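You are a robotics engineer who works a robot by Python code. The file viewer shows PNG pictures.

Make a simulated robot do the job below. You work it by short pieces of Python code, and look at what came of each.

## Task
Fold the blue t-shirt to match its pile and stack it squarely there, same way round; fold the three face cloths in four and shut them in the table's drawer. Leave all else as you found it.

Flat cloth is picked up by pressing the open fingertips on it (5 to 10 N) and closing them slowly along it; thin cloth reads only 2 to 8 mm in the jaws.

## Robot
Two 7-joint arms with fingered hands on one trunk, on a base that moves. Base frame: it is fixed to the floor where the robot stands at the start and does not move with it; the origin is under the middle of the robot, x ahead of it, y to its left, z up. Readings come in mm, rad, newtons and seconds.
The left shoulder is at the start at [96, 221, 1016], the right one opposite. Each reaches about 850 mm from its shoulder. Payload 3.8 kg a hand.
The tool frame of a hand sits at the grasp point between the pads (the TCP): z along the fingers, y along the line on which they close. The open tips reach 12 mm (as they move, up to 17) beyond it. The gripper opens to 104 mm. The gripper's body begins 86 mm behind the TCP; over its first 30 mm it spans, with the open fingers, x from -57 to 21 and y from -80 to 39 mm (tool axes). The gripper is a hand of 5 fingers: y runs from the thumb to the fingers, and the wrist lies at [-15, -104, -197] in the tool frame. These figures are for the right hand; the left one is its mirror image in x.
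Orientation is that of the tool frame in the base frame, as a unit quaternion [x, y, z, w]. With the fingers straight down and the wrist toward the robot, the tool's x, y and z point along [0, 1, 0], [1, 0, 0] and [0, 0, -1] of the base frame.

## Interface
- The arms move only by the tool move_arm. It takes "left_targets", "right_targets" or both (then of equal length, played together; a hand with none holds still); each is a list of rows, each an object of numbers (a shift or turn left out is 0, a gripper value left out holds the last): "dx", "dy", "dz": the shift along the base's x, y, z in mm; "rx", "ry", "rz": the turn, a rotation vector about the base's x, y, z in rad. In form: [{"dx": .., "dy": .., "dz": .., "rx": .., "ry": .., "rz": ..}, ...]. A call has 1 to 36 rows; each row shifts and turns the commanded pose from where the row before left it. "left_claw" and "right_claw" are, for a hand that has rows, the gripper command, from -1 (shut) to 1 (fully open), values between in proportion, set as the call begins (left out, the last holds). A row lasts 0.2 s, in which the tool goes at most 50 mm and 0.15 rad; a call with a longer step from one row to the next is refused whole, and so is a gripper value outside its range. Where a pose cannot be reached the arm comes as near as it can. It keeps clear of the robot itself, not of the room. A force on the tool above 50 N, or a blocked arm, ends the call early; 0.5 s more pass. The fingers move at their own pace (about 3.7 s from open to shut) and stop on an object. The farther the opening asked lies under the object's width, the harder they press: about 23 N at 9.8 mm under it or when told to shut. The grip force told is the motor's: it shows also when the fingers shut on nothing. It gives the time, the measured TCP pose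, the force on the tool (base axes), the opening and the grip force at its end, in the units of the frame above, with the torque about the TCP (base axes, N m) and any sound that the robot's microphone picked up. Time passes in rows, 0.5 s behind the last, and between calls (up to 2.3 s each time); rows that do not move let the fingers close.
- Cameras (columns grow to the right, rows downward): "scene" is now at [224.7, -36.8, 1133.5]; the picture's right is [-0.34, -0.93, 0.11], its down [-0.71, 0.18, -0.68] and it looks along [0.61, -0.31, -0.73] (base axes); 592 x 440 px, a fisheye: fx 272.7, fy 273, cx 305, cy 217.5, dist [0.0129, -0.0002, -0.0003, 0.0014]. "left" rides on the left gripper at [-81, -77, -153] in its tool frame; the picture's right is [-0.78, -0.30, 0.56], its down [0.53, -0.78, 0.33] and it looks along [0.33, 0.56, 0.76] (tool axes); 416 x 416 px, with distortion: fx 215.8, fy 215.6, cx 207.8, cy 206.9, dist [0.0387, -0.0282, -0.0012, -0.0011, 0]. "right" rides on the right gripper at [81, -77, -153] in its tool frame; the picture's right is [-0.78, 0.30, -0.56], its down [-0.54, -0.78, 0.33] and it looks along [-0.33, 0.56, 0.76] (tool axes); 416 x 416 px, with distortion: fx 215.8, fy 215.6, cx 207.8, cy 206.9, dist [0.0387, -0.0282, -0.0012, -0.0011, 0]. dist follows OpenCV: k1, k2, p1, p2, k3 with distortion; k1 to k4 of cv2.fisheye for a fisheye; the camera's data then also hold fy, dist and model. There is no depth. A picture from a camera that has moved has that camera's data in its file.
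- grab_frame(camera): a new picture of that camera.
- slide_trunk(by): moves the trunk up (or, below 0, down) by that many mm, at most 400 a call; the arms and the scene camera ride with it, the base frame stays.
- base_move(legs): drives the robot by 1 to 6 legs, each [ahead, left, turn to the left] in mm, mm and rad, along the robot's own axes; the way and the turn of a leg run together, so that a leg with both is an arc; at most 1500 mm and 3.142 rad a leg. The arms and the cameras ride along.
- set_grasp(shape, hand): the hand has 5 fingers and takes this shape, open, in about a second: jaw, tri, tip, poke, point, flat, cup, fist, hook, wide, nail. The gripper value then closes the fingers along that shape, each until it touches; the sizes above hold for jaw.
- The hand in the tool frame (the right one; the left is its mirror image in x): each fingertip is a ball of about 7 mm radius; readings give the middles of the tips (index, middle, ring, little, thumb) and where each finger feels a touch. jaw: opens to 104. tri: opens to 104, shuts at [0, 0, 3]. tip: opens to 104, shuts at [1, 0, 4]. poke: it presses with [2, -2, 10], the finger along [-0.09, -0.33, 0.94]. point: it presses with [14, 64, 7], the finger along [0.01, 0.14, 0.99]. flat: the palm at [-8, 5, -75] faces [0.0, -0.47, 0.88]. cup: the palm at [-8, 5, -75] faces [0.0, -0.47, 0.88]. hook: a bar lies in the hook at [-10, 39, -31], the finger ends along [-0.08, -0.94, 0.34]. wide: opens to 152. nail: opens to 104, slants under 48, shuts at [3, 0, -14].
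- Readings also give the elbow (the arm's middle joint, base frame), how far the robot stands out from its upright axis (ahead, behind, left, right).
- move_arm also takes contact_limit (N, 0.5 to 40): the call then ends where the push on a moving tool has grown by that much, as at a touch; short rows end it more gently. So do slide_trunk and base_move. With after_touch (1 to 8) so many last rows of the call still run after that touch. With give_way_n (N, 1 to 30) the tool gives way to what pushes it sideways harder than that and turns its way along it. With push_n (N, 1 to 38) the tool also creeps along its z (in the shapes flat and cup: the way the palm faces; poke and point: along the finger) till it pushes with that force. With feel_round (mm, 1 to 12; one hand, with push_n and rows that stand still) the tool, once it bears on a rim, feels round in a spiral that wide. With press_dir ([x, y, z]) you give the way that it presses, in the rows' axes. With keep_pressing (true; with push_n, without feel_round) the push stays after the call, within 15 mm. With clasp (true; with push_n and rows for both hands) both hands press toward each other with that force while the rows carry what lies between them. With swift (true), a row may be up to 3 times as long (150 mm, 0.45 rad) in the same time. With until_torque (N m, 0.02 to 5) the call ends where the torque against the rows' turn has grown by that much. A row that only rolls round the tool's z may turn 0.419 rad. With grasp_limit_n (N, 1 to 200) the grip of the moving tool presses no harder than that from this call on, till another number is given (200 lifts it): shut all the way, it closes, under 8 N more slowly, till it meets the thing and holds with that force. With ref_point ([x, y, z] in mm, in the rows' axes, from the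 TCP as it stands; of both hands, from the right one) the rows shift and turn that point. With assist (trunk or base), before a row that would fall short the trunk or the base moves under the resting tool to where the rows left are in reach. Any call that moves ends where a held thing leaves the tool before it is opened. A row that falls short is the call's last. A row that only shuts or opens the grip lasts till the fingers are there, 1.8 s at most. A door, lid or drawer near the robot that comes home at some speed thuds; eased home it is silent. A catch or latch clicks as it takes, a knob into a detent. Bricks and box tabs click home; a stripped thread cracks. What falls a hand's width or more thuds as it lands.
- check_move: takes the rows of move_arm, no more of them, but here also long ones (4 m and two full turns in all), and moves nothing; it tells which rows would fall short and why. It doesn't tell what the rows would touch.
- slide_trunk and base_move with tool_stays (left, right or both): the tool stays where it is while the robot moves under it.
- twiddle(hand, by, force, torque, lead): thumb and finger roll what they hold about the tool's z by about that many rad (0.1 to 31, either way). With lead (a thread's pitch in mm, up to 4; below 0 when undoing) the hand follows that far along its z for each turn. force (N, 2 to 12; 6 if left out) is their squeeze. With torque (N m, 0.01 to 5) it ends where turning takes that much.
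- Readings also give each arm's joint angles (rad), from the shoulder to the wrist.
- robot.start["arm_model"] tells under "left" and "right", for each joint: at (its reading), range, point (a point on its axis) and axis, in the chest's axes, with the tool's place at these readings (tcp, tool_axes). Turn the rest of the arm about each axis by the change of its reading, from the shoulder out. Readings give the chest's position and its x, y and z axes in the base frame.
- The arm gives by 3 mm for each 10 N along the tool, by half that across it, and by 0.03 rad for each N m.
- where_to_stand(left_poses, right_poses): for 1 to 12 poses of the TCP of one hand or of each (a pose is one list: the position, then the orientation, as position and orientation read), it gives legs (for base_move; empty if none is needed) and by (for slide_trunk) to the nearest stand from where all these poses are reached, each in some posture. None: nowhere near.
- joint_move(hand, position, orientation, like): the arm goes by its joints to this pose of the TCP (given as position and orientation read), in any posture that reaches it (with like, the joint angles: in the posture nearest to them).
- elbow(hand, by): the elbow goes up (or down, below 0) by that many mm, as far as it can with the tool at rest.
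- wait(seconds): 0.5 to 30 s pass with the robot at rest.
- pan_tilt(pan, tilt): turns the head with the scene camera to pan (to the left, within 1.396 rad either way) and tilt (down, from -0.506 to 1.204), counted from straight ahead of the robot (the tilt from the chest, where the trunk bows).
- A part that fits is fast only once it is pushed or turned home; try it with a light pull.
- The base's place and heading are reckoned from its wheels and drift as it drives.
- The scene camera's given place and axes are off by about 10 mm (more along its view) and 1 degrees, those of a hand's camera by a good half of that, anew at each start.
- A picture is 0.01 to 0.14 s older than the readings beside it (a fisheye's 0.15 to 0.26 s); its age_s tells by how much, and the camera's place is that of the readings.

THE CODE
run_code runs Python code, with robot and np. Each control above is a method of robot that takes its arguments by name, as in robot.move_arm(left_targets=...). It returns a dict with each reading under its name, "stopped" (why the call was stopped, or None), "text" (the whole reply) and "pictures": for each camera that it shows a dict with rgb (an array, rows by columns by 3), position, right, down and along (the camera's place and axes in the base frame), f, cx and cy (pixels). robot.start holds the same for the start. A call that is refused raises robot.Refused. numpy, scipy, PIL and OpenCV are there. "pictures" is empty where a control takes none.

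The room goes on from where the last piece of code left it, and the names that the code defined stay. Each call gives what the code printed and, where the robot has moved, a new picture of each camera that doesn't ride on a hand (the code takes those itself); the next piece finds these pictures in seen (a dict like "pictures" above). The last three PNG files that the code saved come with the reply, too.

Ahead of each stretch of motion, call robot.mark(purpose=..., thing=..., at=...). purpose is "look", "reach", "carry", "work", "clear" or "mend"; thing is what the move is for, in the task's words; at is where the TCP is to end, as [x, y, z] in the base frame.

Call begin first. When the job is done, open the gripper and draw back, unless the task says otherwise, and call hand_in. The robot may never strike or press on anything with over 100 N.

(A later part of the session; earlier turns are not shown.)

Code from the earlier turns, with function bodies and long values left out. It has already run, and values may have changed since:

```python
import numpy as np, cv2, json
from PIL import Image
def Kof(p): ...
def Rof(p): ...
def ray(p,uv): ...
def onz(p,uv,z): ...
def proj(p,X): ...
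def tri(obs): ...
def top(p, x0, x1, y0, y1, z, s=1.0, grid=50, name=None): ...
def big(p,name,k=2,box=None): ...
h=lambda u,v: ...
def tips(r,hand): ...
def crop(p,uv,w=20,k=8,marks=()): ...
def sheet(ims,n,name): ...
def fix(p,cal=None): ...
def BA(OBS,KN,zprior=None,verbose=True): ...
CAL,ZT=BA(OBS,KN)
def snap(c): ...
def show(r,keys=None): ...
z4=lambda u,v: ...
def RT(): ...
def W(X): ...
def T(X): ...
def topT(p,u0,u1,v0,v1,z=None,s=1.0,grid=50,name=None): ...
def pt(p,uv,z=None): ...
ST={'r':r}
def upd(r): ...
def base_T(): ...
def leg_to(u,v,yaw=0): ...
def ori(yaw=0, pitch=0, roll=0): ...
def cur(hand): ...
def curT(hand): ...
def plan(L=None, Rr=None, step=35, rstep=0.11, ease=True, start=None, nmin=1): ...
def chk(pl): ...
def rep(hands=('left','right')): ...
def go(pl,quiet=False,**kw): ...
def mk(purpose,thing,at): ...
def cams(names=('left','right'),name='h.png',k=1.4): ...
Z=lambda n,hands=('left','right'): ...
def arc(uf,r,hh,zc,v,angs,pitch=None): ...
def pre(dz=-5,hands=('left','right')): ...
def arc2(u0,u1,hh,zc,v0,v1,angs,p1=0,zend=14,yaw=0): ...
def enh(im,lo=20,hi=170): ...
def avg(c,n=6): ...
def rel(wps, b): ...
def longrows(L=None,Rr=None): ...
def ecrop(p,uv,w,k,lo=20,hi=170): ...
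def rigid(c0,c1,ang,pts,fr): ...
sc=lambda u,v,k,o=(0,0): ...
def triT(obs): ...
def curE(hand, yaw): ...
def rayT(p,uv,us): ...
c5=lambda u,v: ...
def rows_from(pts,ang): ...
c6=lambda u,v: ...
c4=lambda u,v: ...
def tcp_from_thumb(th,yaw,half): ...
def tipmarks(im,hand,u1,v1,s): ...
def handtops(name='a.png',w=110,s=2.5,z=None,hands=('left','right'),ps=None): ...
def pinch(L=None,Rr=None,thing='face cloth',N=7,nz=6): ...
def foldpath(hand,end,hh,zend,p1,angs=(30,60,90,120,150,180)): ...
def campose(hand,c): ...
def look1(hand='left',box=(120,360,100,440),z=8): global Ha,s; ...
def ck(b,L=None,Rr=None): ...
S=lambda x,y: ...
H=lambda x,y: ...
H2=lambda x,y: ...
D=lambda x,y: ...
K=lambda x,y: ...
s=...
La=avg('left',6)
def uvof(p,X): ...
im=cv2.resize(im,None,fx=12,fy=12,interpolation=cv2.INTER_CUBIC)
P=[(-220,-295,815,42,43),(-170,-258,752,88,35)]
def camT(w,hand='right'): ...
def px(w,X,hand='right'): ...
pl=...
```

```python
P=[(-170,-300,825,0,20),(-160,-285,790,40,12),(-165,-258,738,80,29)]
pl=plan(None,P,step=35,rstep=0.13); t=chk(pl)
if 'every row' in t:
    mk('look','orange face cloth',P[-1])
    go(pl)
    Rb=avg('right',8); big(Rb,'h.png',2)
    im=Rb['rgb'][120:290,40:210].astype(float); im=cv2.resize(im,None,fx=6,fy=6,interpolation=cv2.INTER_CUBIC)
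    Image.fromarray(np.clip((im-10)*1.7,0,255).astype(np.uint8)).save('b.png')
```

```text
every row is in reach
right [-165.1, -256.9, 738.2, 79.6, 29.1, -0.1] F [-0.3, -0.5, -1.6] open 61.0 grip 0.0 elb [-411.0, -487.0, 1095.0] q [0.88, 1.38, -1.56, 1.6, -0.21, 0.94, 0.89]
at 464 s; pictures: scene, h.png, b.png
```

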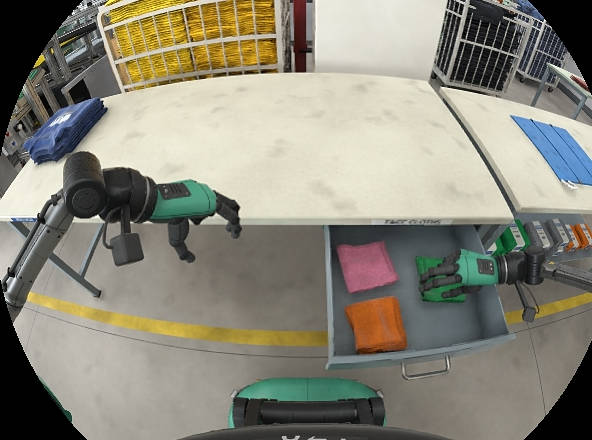

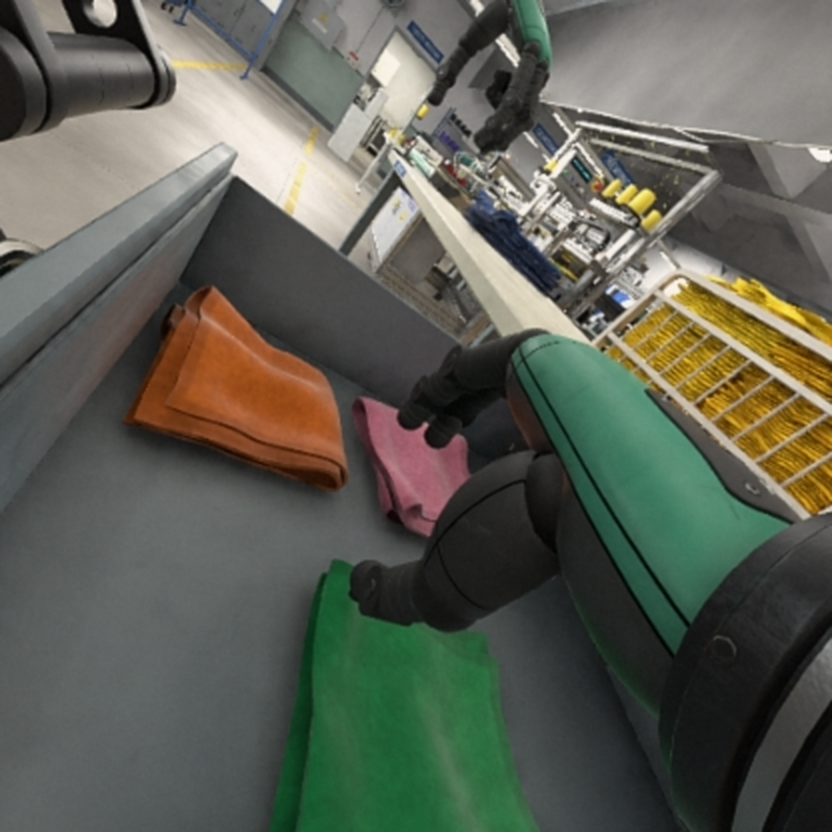

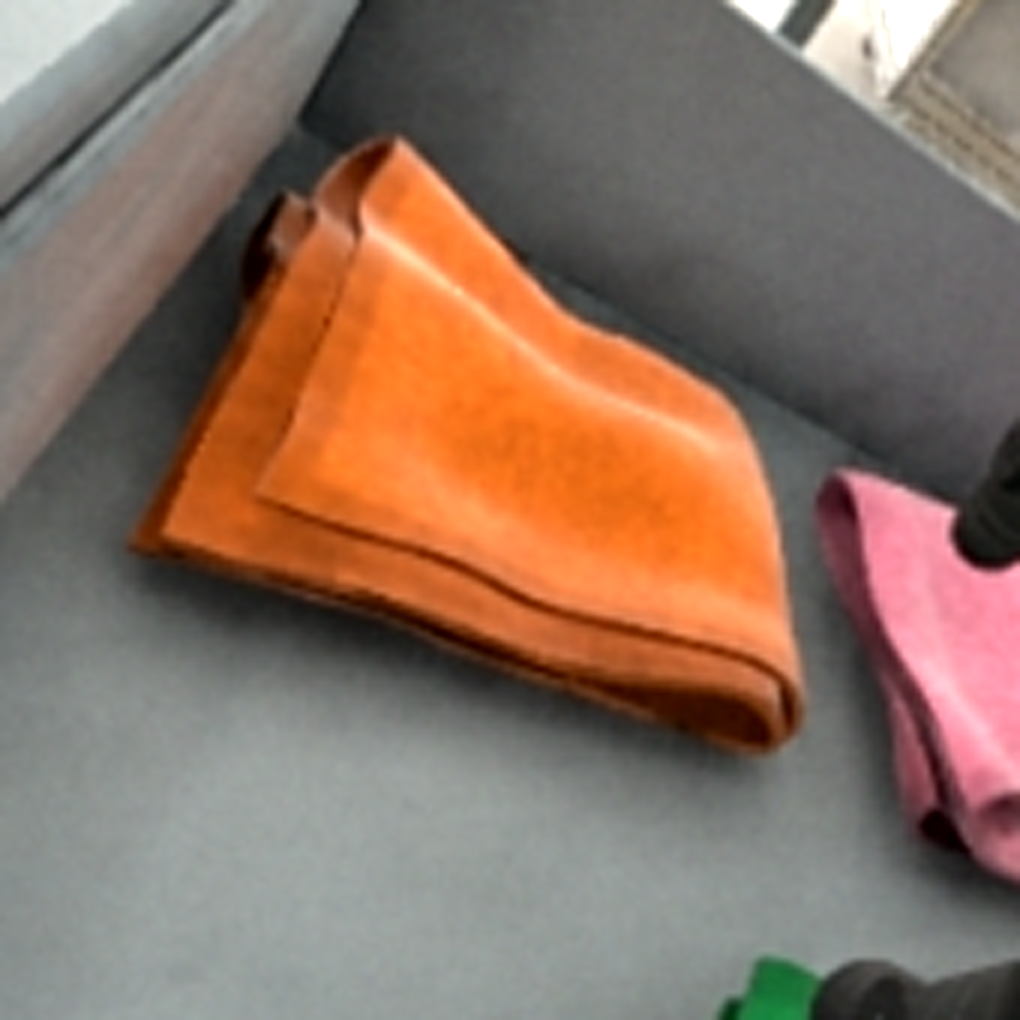

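```python
B=lambda x,y:(40+x/6-.5,120+y/6-.5)
def atv(p,uv,vs):
    p=fix(p); o=T(p['position']); d=RT().inv().apply(ray(p,uv)[0]); return [(o+d*(v-o[1])/d[1]).round(0).tolist() for v in vs]
print('ridge near',atv(Rb,B(365,228),[-125,-135,-145,-155]))
print('ridge mid',atv(Rb,B(560,372),[-125,-135,-145,-155]))
print('upper tube',atv(Rb,B(397,138),[-90,-100,-110]))
print('L2 top',atv(Rb,B(288,195),[-95,-105,-115,-135]))
print('L1 edge',atv(Rb,B(243,268),[-90,-100,-110]),atv(Rb,B(248,300),[-100,-110,-120]))
print('L2 corner',atv(Rb,B(128,545),[-190,-195,-200]))
Z12=lambda x,y:(338+x/12-.5,288+y/12-.5)
print('top corner',triT([(fix(Rb),B(257,493)),(fix(s),Z12(762,625))]))
print('L2 corner',triT([(fix(Rb),B(128,545)),(fix(s),Z12(825,725))]))
print('floor corner',atv(Rb,B(298,125),[-28,-32,-36]))
im=Rb['rgb'][135:225,50:125].astype(float); im=cv2.resize(im,None,fx=12,fy=12,interpolation=cv2.INTER_LANCZOS4)
Image.fromarray(np.clip(255*(np.clip(im,0,255)/160)**0.7,0,255).astype(np.uint8)).save('b.png')
im=Rb['rgb'][195:255,55:185].astype(float); im=cv2.resize(im,None,fx=10,fy=10,interpolation=cv2.INTER_LANCZOS4)
Image.fromarray(np.clip(255*(np.clip(im,0,255)/160)**0.7,0,255).astype(np.uint8)).save('a.png')
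```

```text
ridge near [[-267.0, -125.0, 698.0], [-267.0, -135.0, 704.0], [-267.0, -145.0, 709.0], [-267.0, -155.0, 715.0]]
ridge mid [[-221.0, -125.0, 689.0], [-222.0, -135.0, 695.0], [-224.0, -145.0, 701.0], [-226.0, -155.0, 707.0]]
upper tube [[-270.0, -90.0, 703.0], [-270.0, -100.0, 707.0], [-270.0, -110.0, 712.0]]
L2 top [[-282.0, -95.0, 680.0], [-282.0, -105.0, 685.0], [-282.0, -115.0, 691.0], [-281.0, -135.0, 702.0]]
L1 edge [[-284.0, -90.0, 654.0], [-283.0, -100.0, 661.0], [-283.0, -110.0, 667.0]] [[-280.0, -100.0, 654.0], [-279.0, -110.0, 660.0], [-279.0, -120.0, 667.0]]
L2 corner [[-275.0, -190.0, 657.0], [-275.0, -195.0, 662.0], [-274.0, -200.0, 667.0]]
top corner (array([-253., -186.,  678.]), array([9.5, 9.5]))
L2 corner (array([-268., -199.,  668.]), array([6.6, 6.6]))
floor corner [[-291.0, -28.0, 662.0], [-291.0, -32.0, 664.0], [-290.0, -36.0, 666.0]]
at 464 s; pictures: b.png, a.png
```

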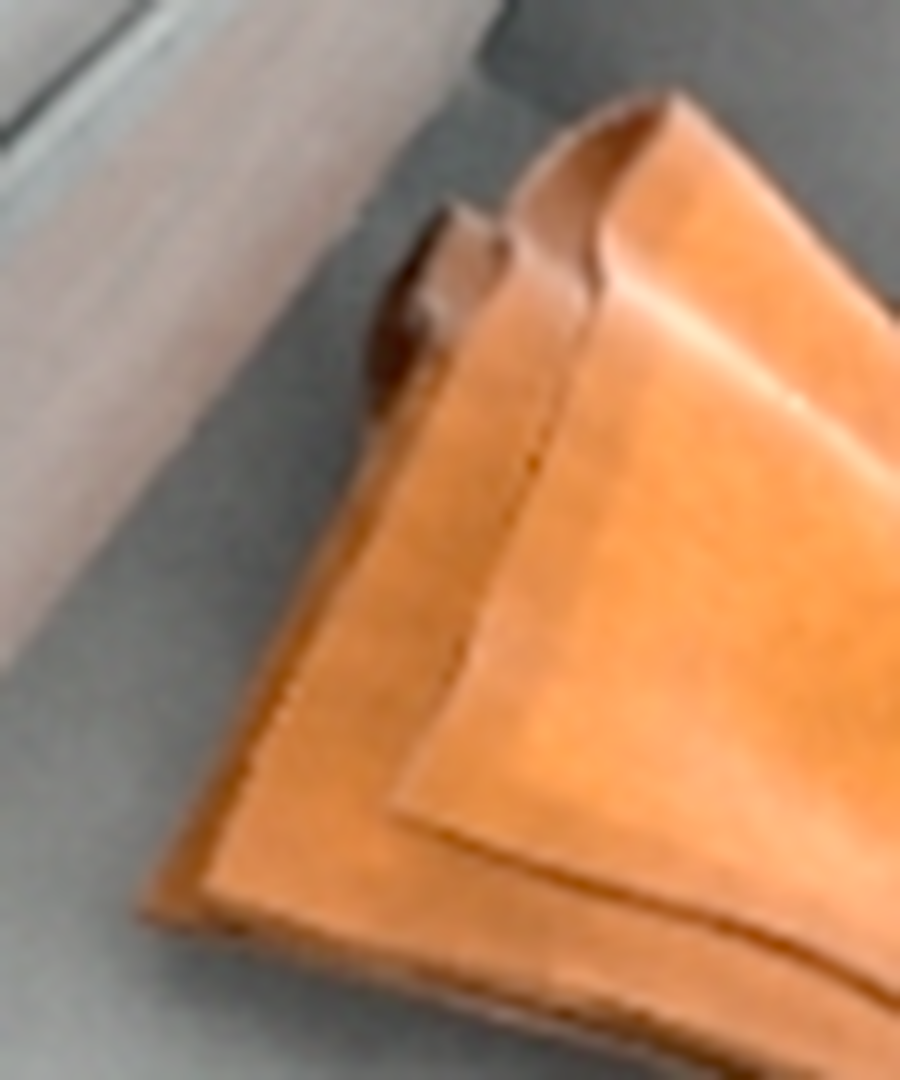

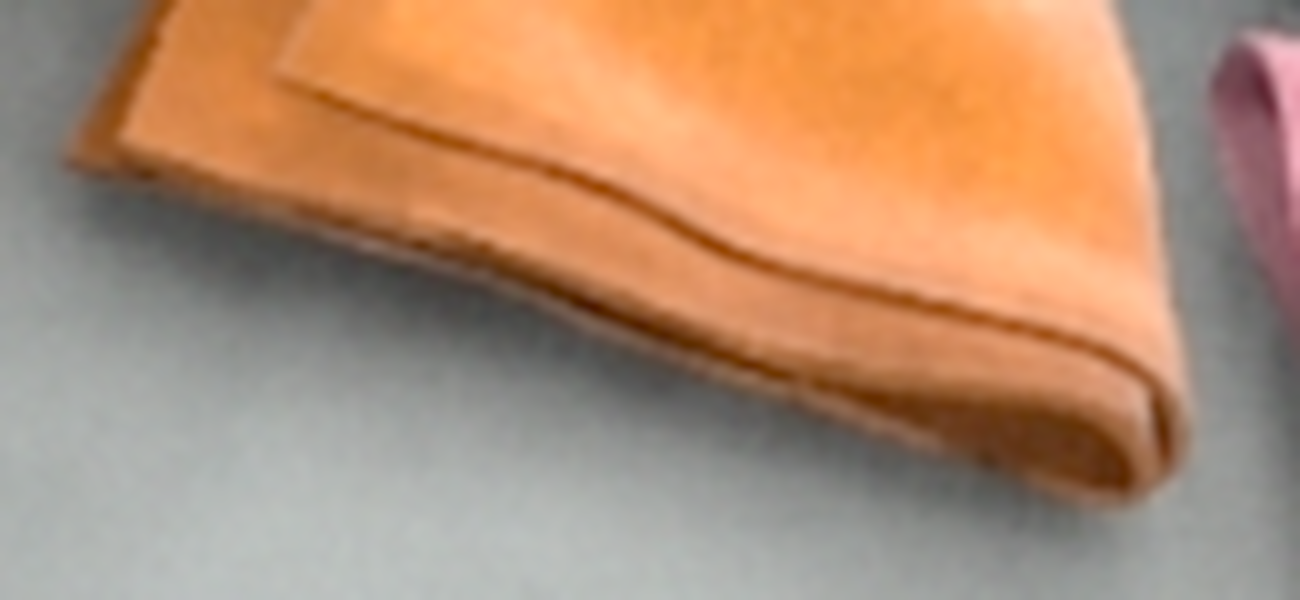

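```python
P=[(-175,-200,752,90,15),(-183,-124,738,98,0.5)]
print(ck((-515.6,15.9,0),Rr=P+[(-183,-124,668,98,0.5),(-183,-165,750,92,0),(-183,-105,685,90,0)]))
pl=plan(None,P,step=30,rstep=0.12); t=chk(pl)
if 'every row' in t:
    mk('mend','orange face cloth',P[-1])
    go(pl,right_claw=54/52-1)
    look1('right',box=(-300,-60,-260,-20),z=660-ZT+20)
```

```text
every row is in reach
every row is in reach
right [-182.8, -125.0, 738.2, 98.1, 0.6, -0.1] F [0.1, -0.3, -0.4] open 54.0 grip 0.0 elb [-338.0, -458.0, 1082.0] q [1.21, 1.13, -1.71, 2.01, -1.39, 0.74, 2.01]
at 466 s; pictures: scene, a.png, h.png
```

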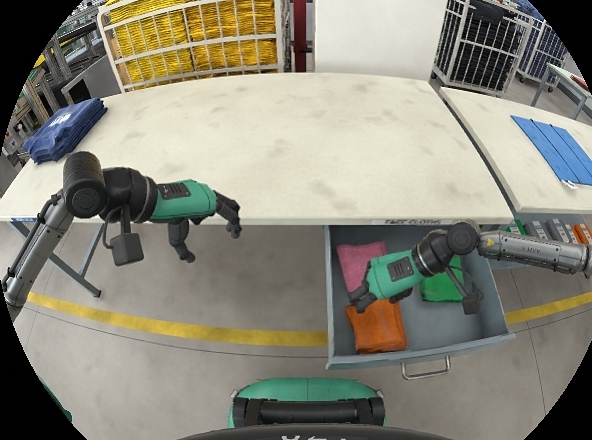

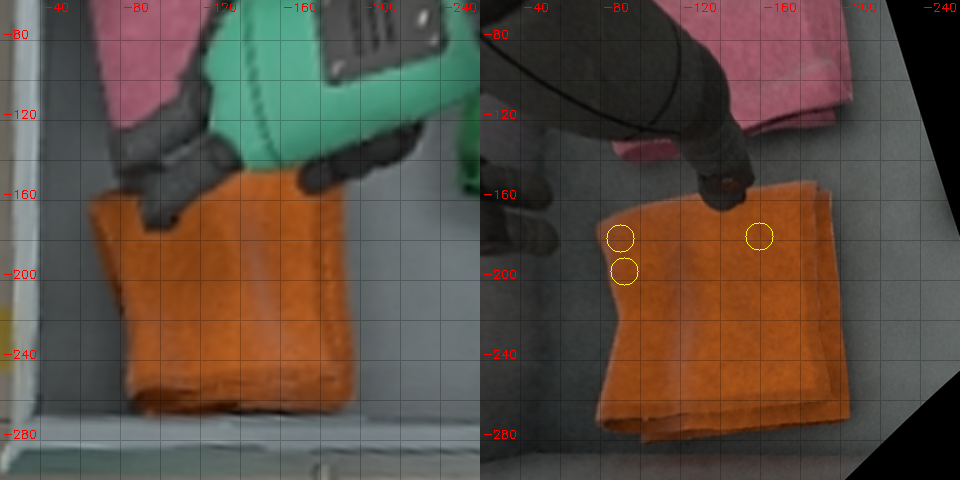

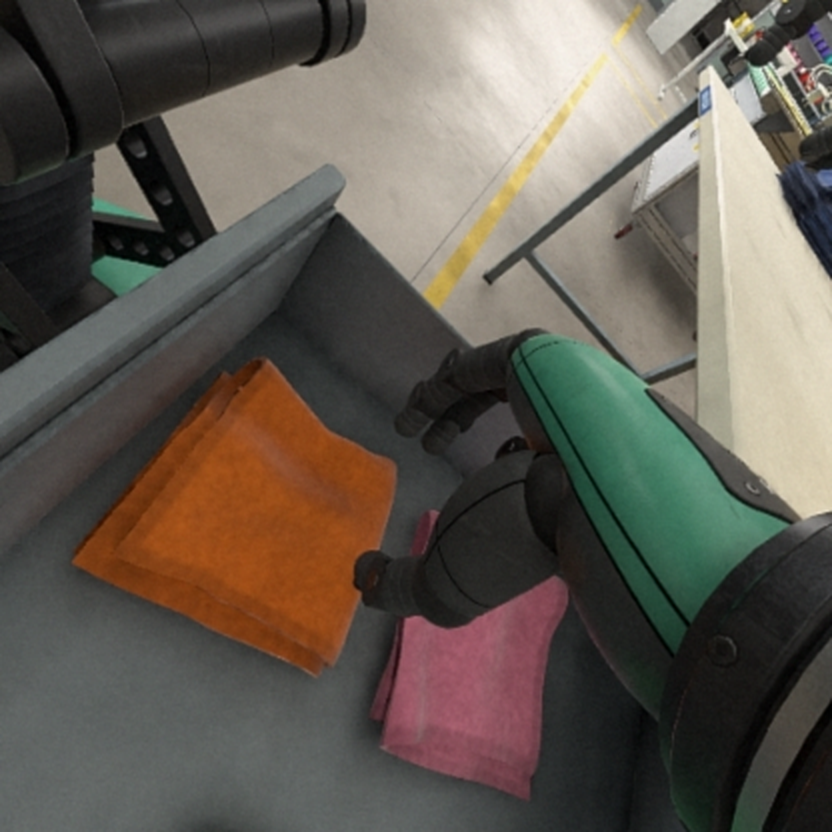

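```python
P=[(-225,-114,730,100,12),(-250,-110,712,100,17),(-250,-108,688,100,18)]
S2=[(-242,-62,674,88,18)]
t=ck((-515.6,15.9,0),Rr=P+[(-250,-105,672,100,18)]+S2); print(t)
if 'every row' in t:
    mk('mend','orange face cloth',P[-1])
    go(plan(None,P,step=12,nmin=9),right_claw=-0.95)
    go(Z(5,['right']),push_n=4)
    look1('right',box=(-300,-60,-260,-20),z=660-ZT+12)
    print(ST['r']['right_fingertips'])
```

```text
every row is in reach
right [-250.4, -108.0, 688.3, 99.9, 17.7, 0.3] F [0.2, -0.4, -1.3] open 0.1 grip 0.5 elb [-372.0, -461.0, 1049.0] q [0.88, 1.16, -1.63, 1.9, -0.91, 0.63, 1.35]
STOPPED stopped in row 3 (right hand): the held thing left the tool; the commanded pose is now the measured one
right [-251.4, -106.8, 686.8, 99.9, 17.7, 0.3] F [0.3, -0.2, -1.3] open 2.8 grip 0.1 elb [-372.0, -461.0, 1048.0] q [0.87, 1.15, -1.63, 1.9, -0.91, 0.63, 1.34]
['stopped in row 3 (right hand): the held thing left the tool; the commanded pose is now the measured one']
[[8.7, 8.0, 4.1], [-9.5, 8.2, 2.7], [-23.6, -6.7, -54.8], [-35.8, -8.7, -61.7], [0.2, -10.1, 2.9]]
at 471 s; pictures: scene, a.png, h.png
```

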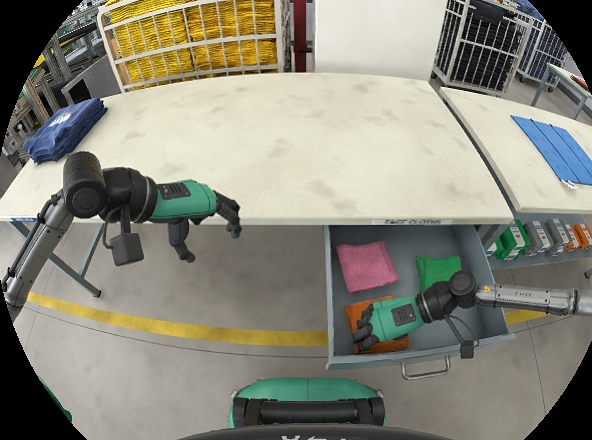

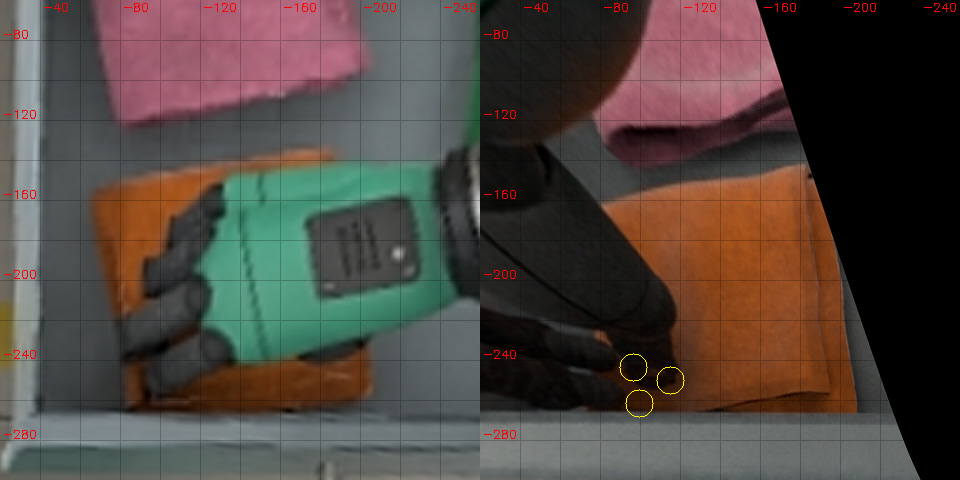

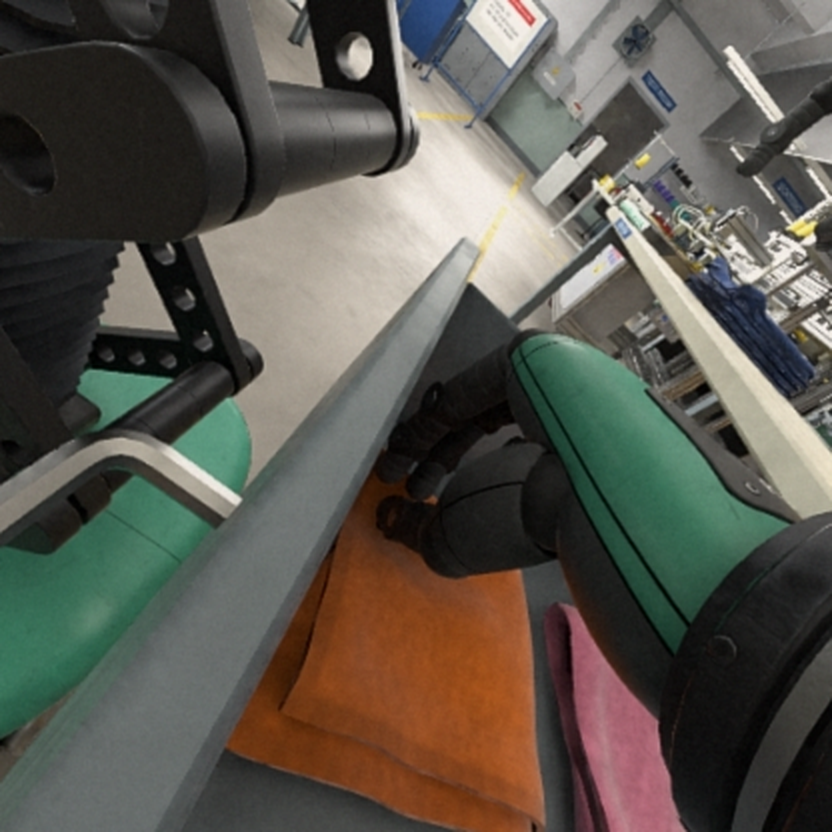

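```python
mk('mend','orange face cloth',(-242,-62,676))
r=go(Z(6,['right']),push_n=4)
c=curT('right')
if not r['stopped'] and c[2]<684:
    pl=plan(None,[(-243,-61,c[2],88,18)],step=7,rstep=0.04)
    r=go(pl,push_n=4)
look1('right',box=(-300,-60,-260,-20),z=660-ZT+12)
```

```text
right [-251.6, -103.7, 678.8, 99.9, 17.7, 0.3] F [0.6, -1.1, 0.3] open 5.0 grip 0.0 elb [-370.0, -457.0, 1043.0] q [0.86, 1.13, -1.63, 1.88, -0.91, 0.62, 1.33]
right [-244.2, -65.8, 680.5, 87.8, 18.5, -0.3] F [-3.9, -14.3, 0.9] open 2.0 grip 0.0 elb [-368.0, -453.0, 1034.0] q [0.84, 1.1, -1.67, 1.96, -0.96, 0.34, 1.49]
['right_touch: [-, [-8.4, 42.9, -28.4], -, -, -]']
at 475 s; pictures: scene, a.png, h.png
```

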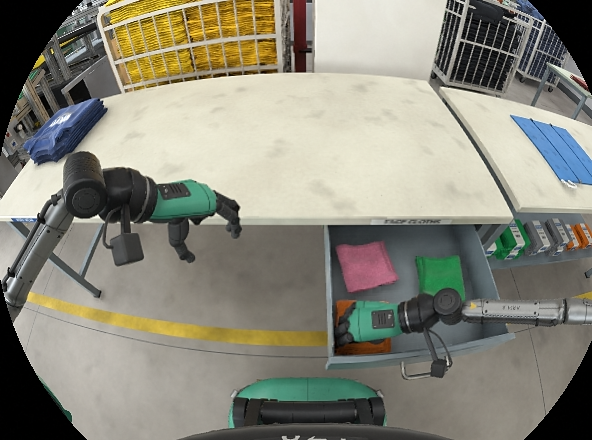

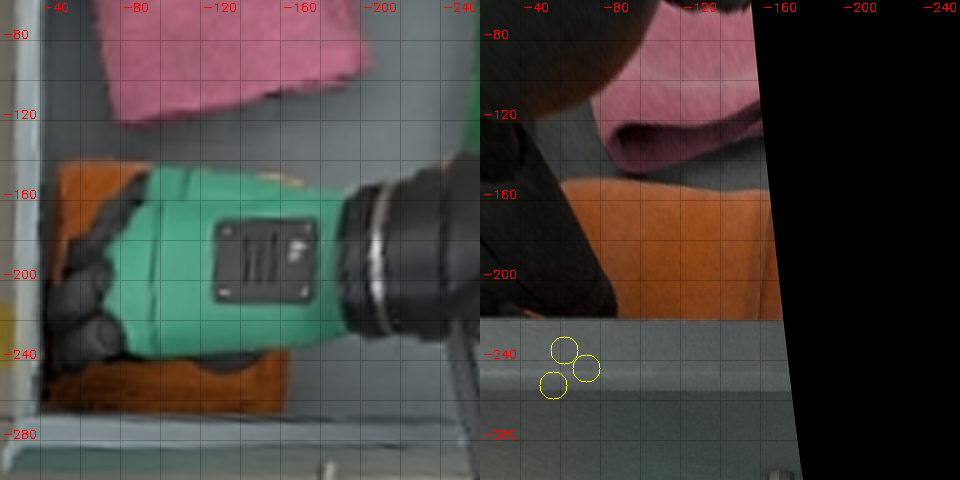

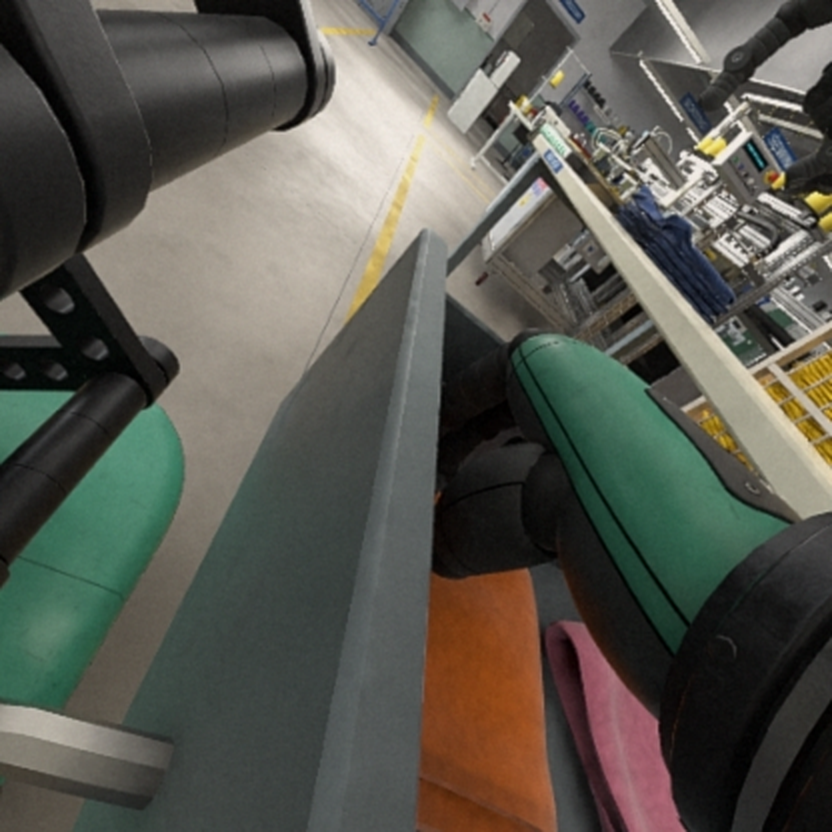

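```python
P=[(-243,-70,692,88,18),(-236,-85,725,88,19),(-195,-160,748,84,24),(-165,-228,738,80,29)]
pl=plan(None,P,step=20); t=chk(pl)
mk('clear','orange face cloth',P[-1])
go(pl)
def lookedge():
    global Rb,s
    Rb=avg('right',8); s=avg('scene',5); big(s,'s.png',6,(315,225,485,375))
    im=Rb['rgb'][120:290,40:210].astype(float); im=cv2.resize(im,None,fx=6,fy=6,interpolation=cv2.INTER_CUBIC)
    Image.fromarray(np.clip(255*(np.clip(im,0,255)/170)**0.8,0,255).astype(np.uint8)).save('b.png')
lookedge()
```

```text
every row is in reach
right [-163.5, -223.8, 737.3, 80.1, 28.6, 0.2] F [-0.2, -0.6, -1.8] open 3.1 grip 0.0 elb [-411.0, -483.0, 1084.0] q [0.75, 1.35, -1.4, 1.68, -0.3, 0.86, 0.98]
at 478 s; pictures: scene, s.png, b.png
```

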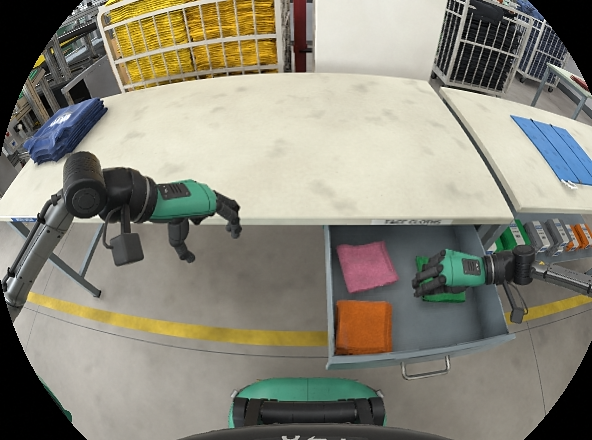

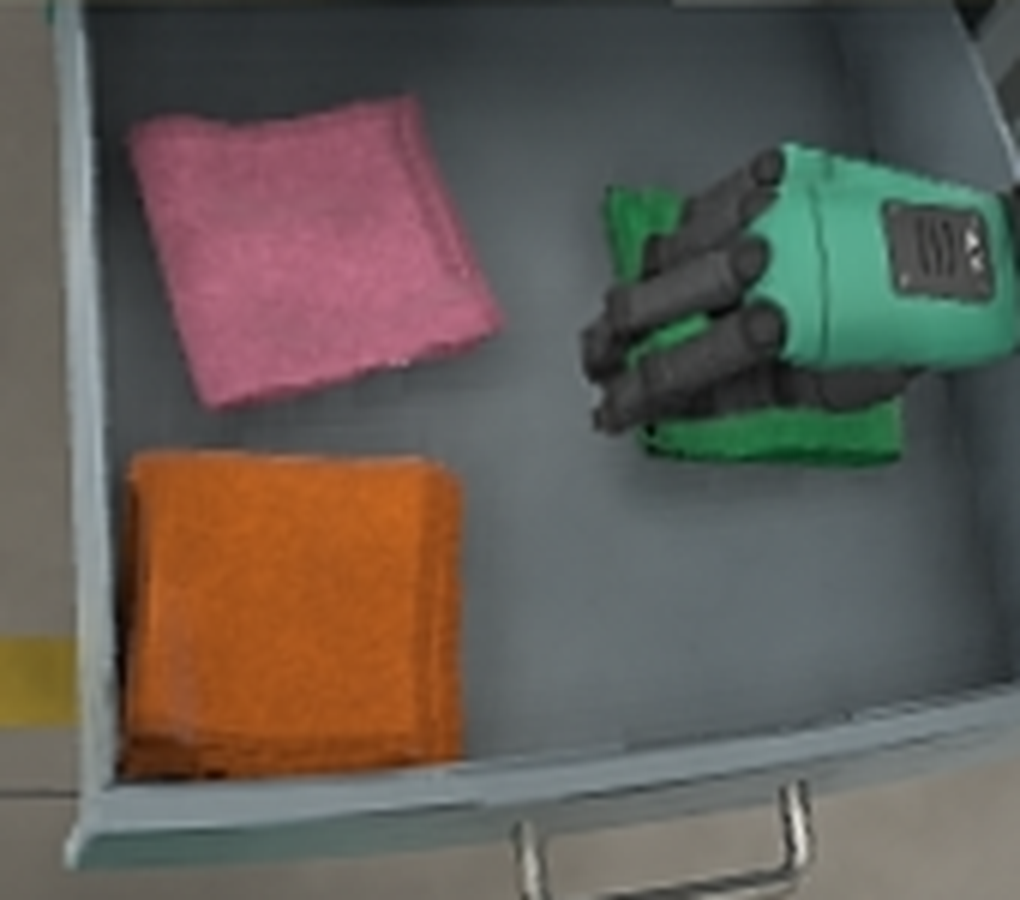

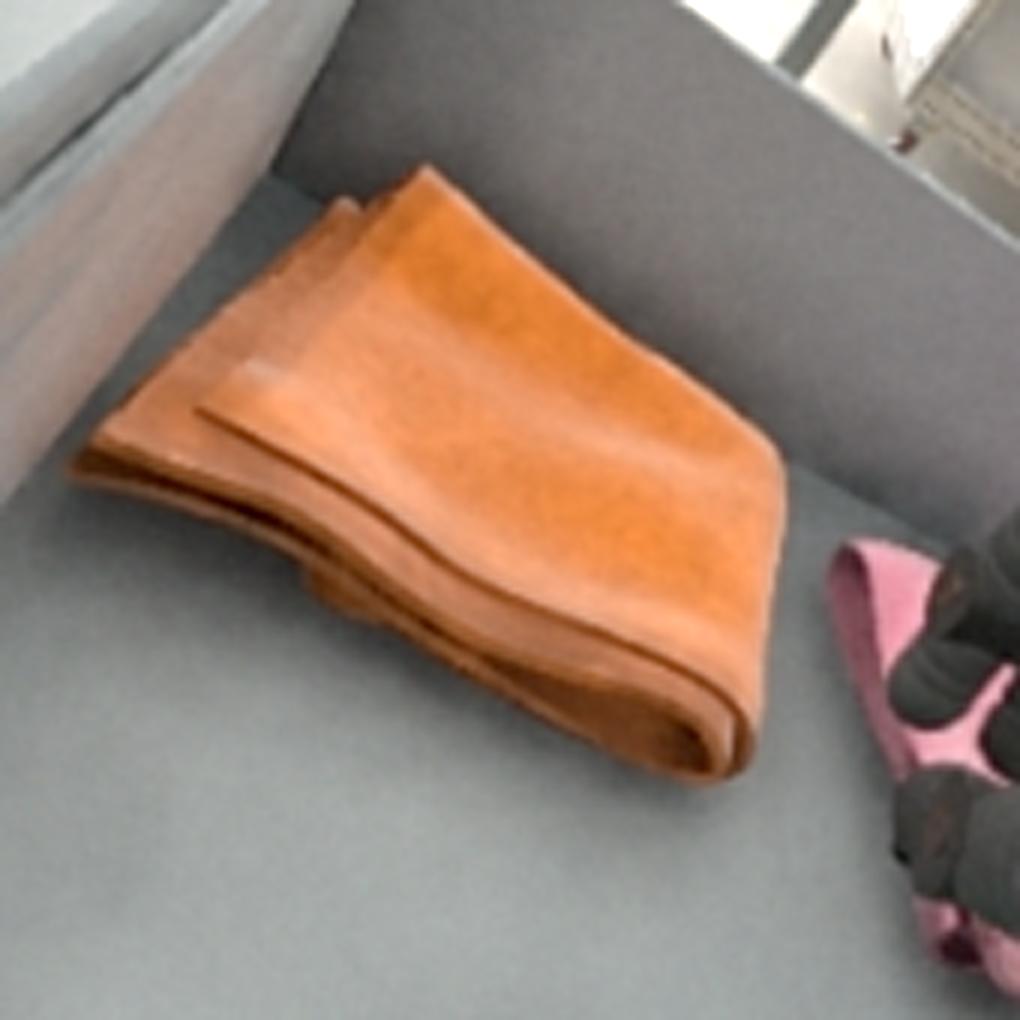

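```python
P=[(-185,-150,738,87,16),(-203,-98,715,90,7),(-204,-96,687,90,6)]
t=ck((-515.6,15.9,0),Rr=P+[(-204,-96,672,90,6),(-158,-86,672,90,6)]); print(t)
if 'every row' in t:
    mk('mend','orange face cloth',(-158,-86,676))
    go(plan(None,P,step=18))
    r=go(Z(6,['right']),push_n=4)
    c=curT('right')
    if not r['stopped'] and c[2]<683:
        r=go(plan(None,[(c[0]+46,c[1]+9,c[2],90,6)],step=8),push_n=4)
    look1('right',box=(-300,-20,-260,-20),z=660-ZT+12)
```

```text
every row is in reach
right [-204.2, -95.8, 687.0, 90.0, 5.8, 0.0] F [-0.1, -0.2, -0.6] open 3.1 grip 0.0 elb [-339.0, -449.0, 1055.0] q [1.07, 1.08, -1.76, 1.96, -1.43, 0.48, 2.05]
right [-203.8, -95.1, 677.5, 90.1, 5.8, 0.0] F [0.3, -0.7, 0.3] open 3.1 grip 0.1 elb [-337.0, -445.0, 1050.0] q [1.05, 1.06, -1.76, 1.92, -1.42, 0.47, 2.03]
right [-158.3, -85.1, 674.8, 90.0, 5.8, 0.0] F [-1.2, -0.2, 3.7] open 2.9 grip 0.0 elb [-315.0, -427.0, 1038.0] q [1.06, 0.95, -1.7, 1.78, -1.31, 0.54, 1.96]
at 484 s; pictures: scene, a.png, h.png
```

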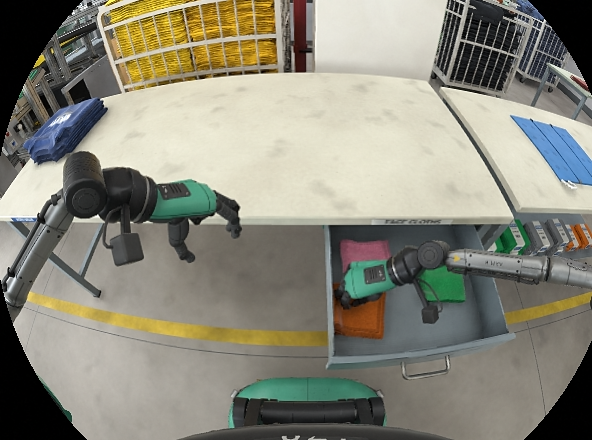

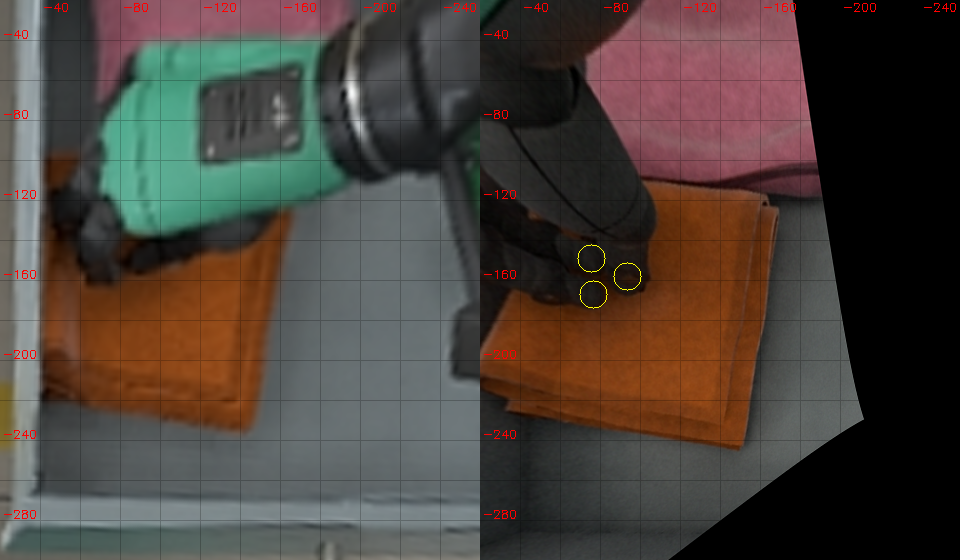

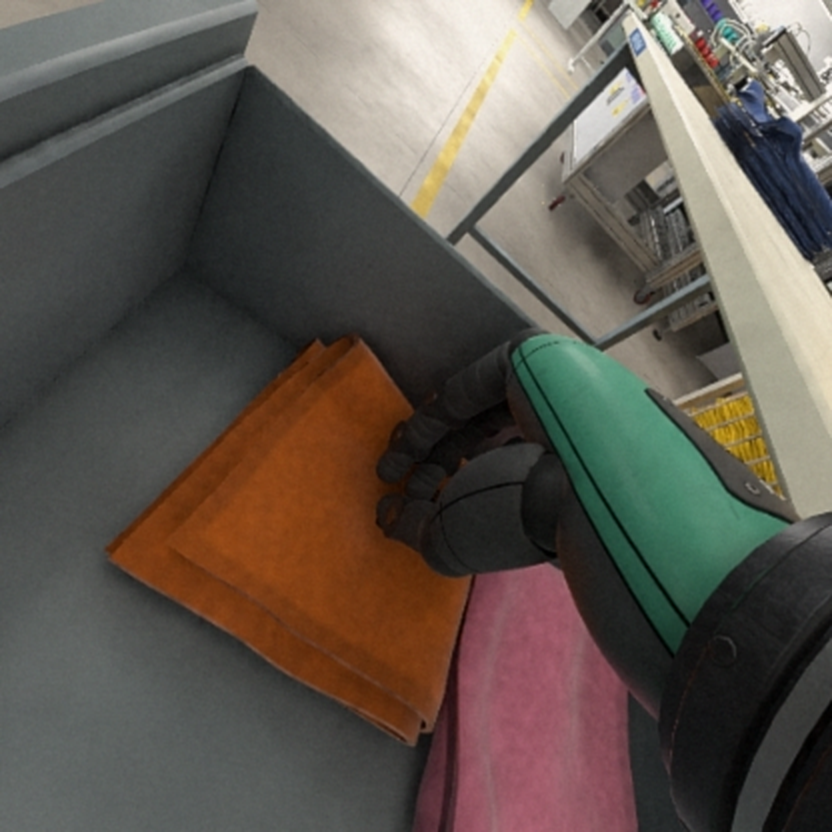

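```python
Ha=avg('right',8); s=avg('scene',6)
print(atv(Ha,(107/2-.5,551/2-.5),[-135,-140,-145,-150]))
print(pt(s,[(383,337)],665), pt(s,[(383,337)],685))
im=Ha['rgb'][150:390,30:240].astype(float); im=cv2.resize(im,None,fx=5,fy=5,interpolation=cv2.INTER_CUBIC)
Image.fromarray(np.clip(255*(np.clip(im,0,255)/150)**0.8,0,255).astype(np.uint8)).save('b.png')
im=s['rgb'][290:350,325:400].astype(float); im=cv2.resize(im,None,fx=12,fy=12,interpolation=cv2.INTER_CUBIC)
Image.fromarray(np.clip((im-10)*1.7,0,255).astype(np.uint8)).save('s.png')
```

```text
[[-248.0, -135.0, 594.0], [-247.0, -140.0, 621.0], [-245.0, -145.0, 648.0], [-244.0, -150.0, 675.0]]
[[-230.91872361 -149.09875333  665.        ]] [[-235.20245916 -143.4400813   685.        ]]
at 484 s; pictures: b.png, s.png
```

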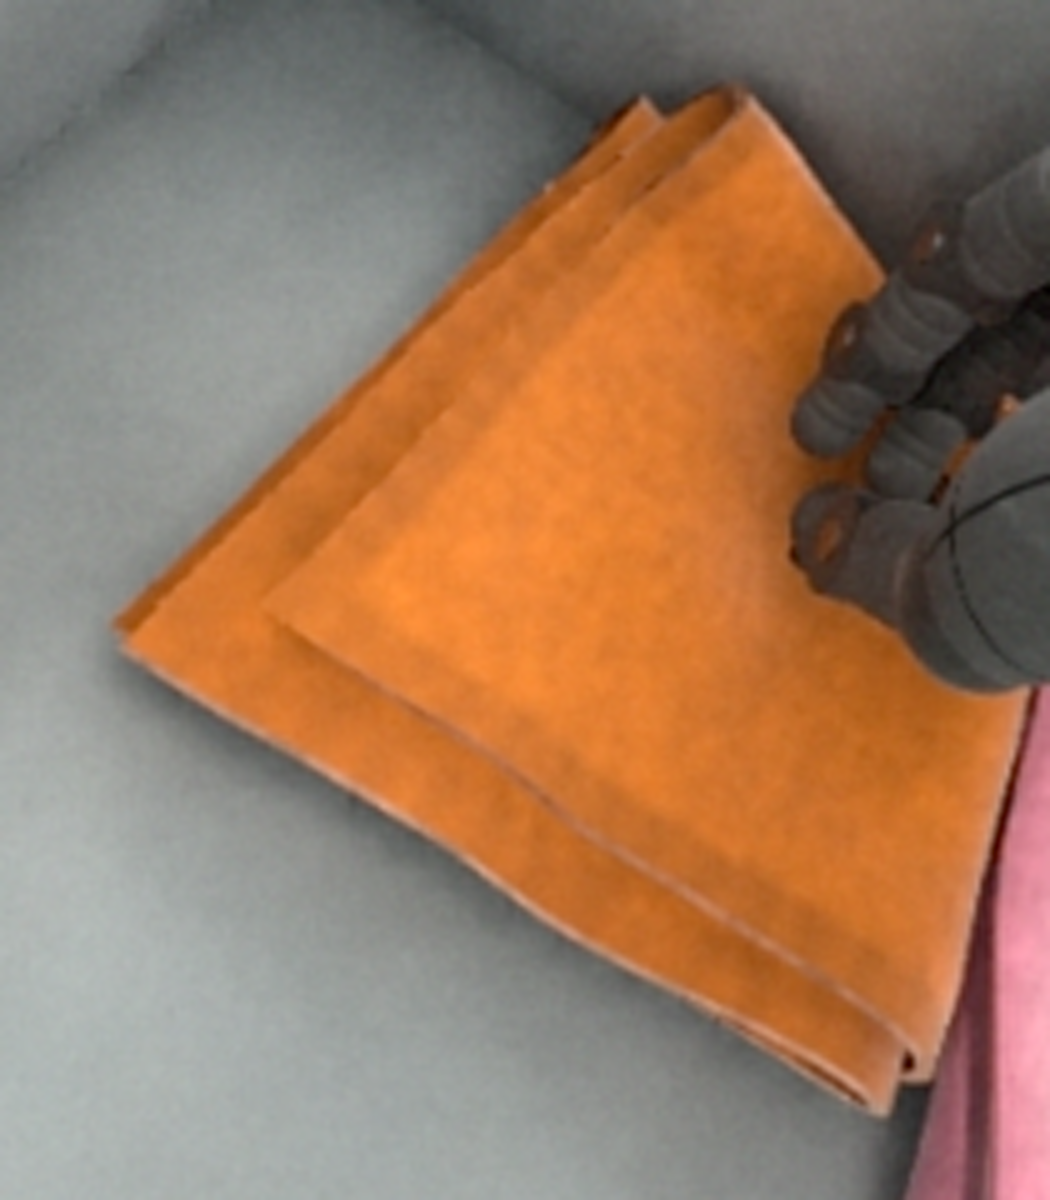

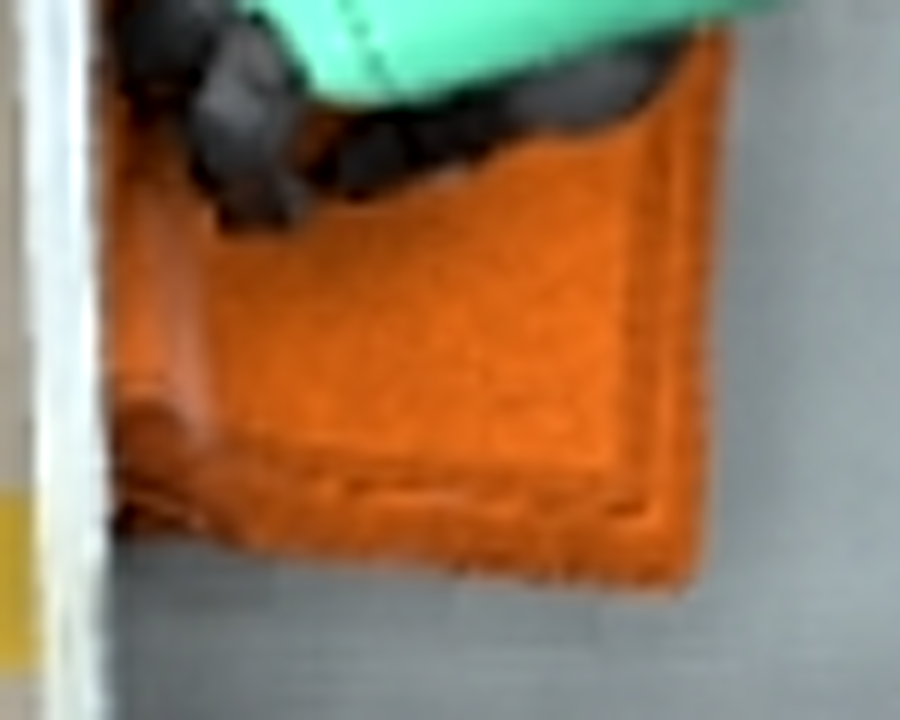

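```python
P=[(-158,-88,700,90,7),(-152,-130,735,86,15),(-140,-215,740,80,27)]
pl=plan(None,P,step=24,start=pre(dz=-2,hands=['right'])); t=chk(pl)
mk('clear','orange face cloth',P[-1])
go(pl); lookedge(); big(Rb,'h.png',2)
```

```text
every row is in reach
right [-140.0, -215.5, 740.5, 80.2, 27.2, -0.0] F [-0.3, -0.7, -1.5] open 1.6 grip 0.1 elb [-402.0, -479.0, 1073.0] q [0.73, 1.3, -1.31, 1.65, -0.41, 0.84, 1.09]
at 487 s; pictures: scene, s.png, b.png, h.png
```

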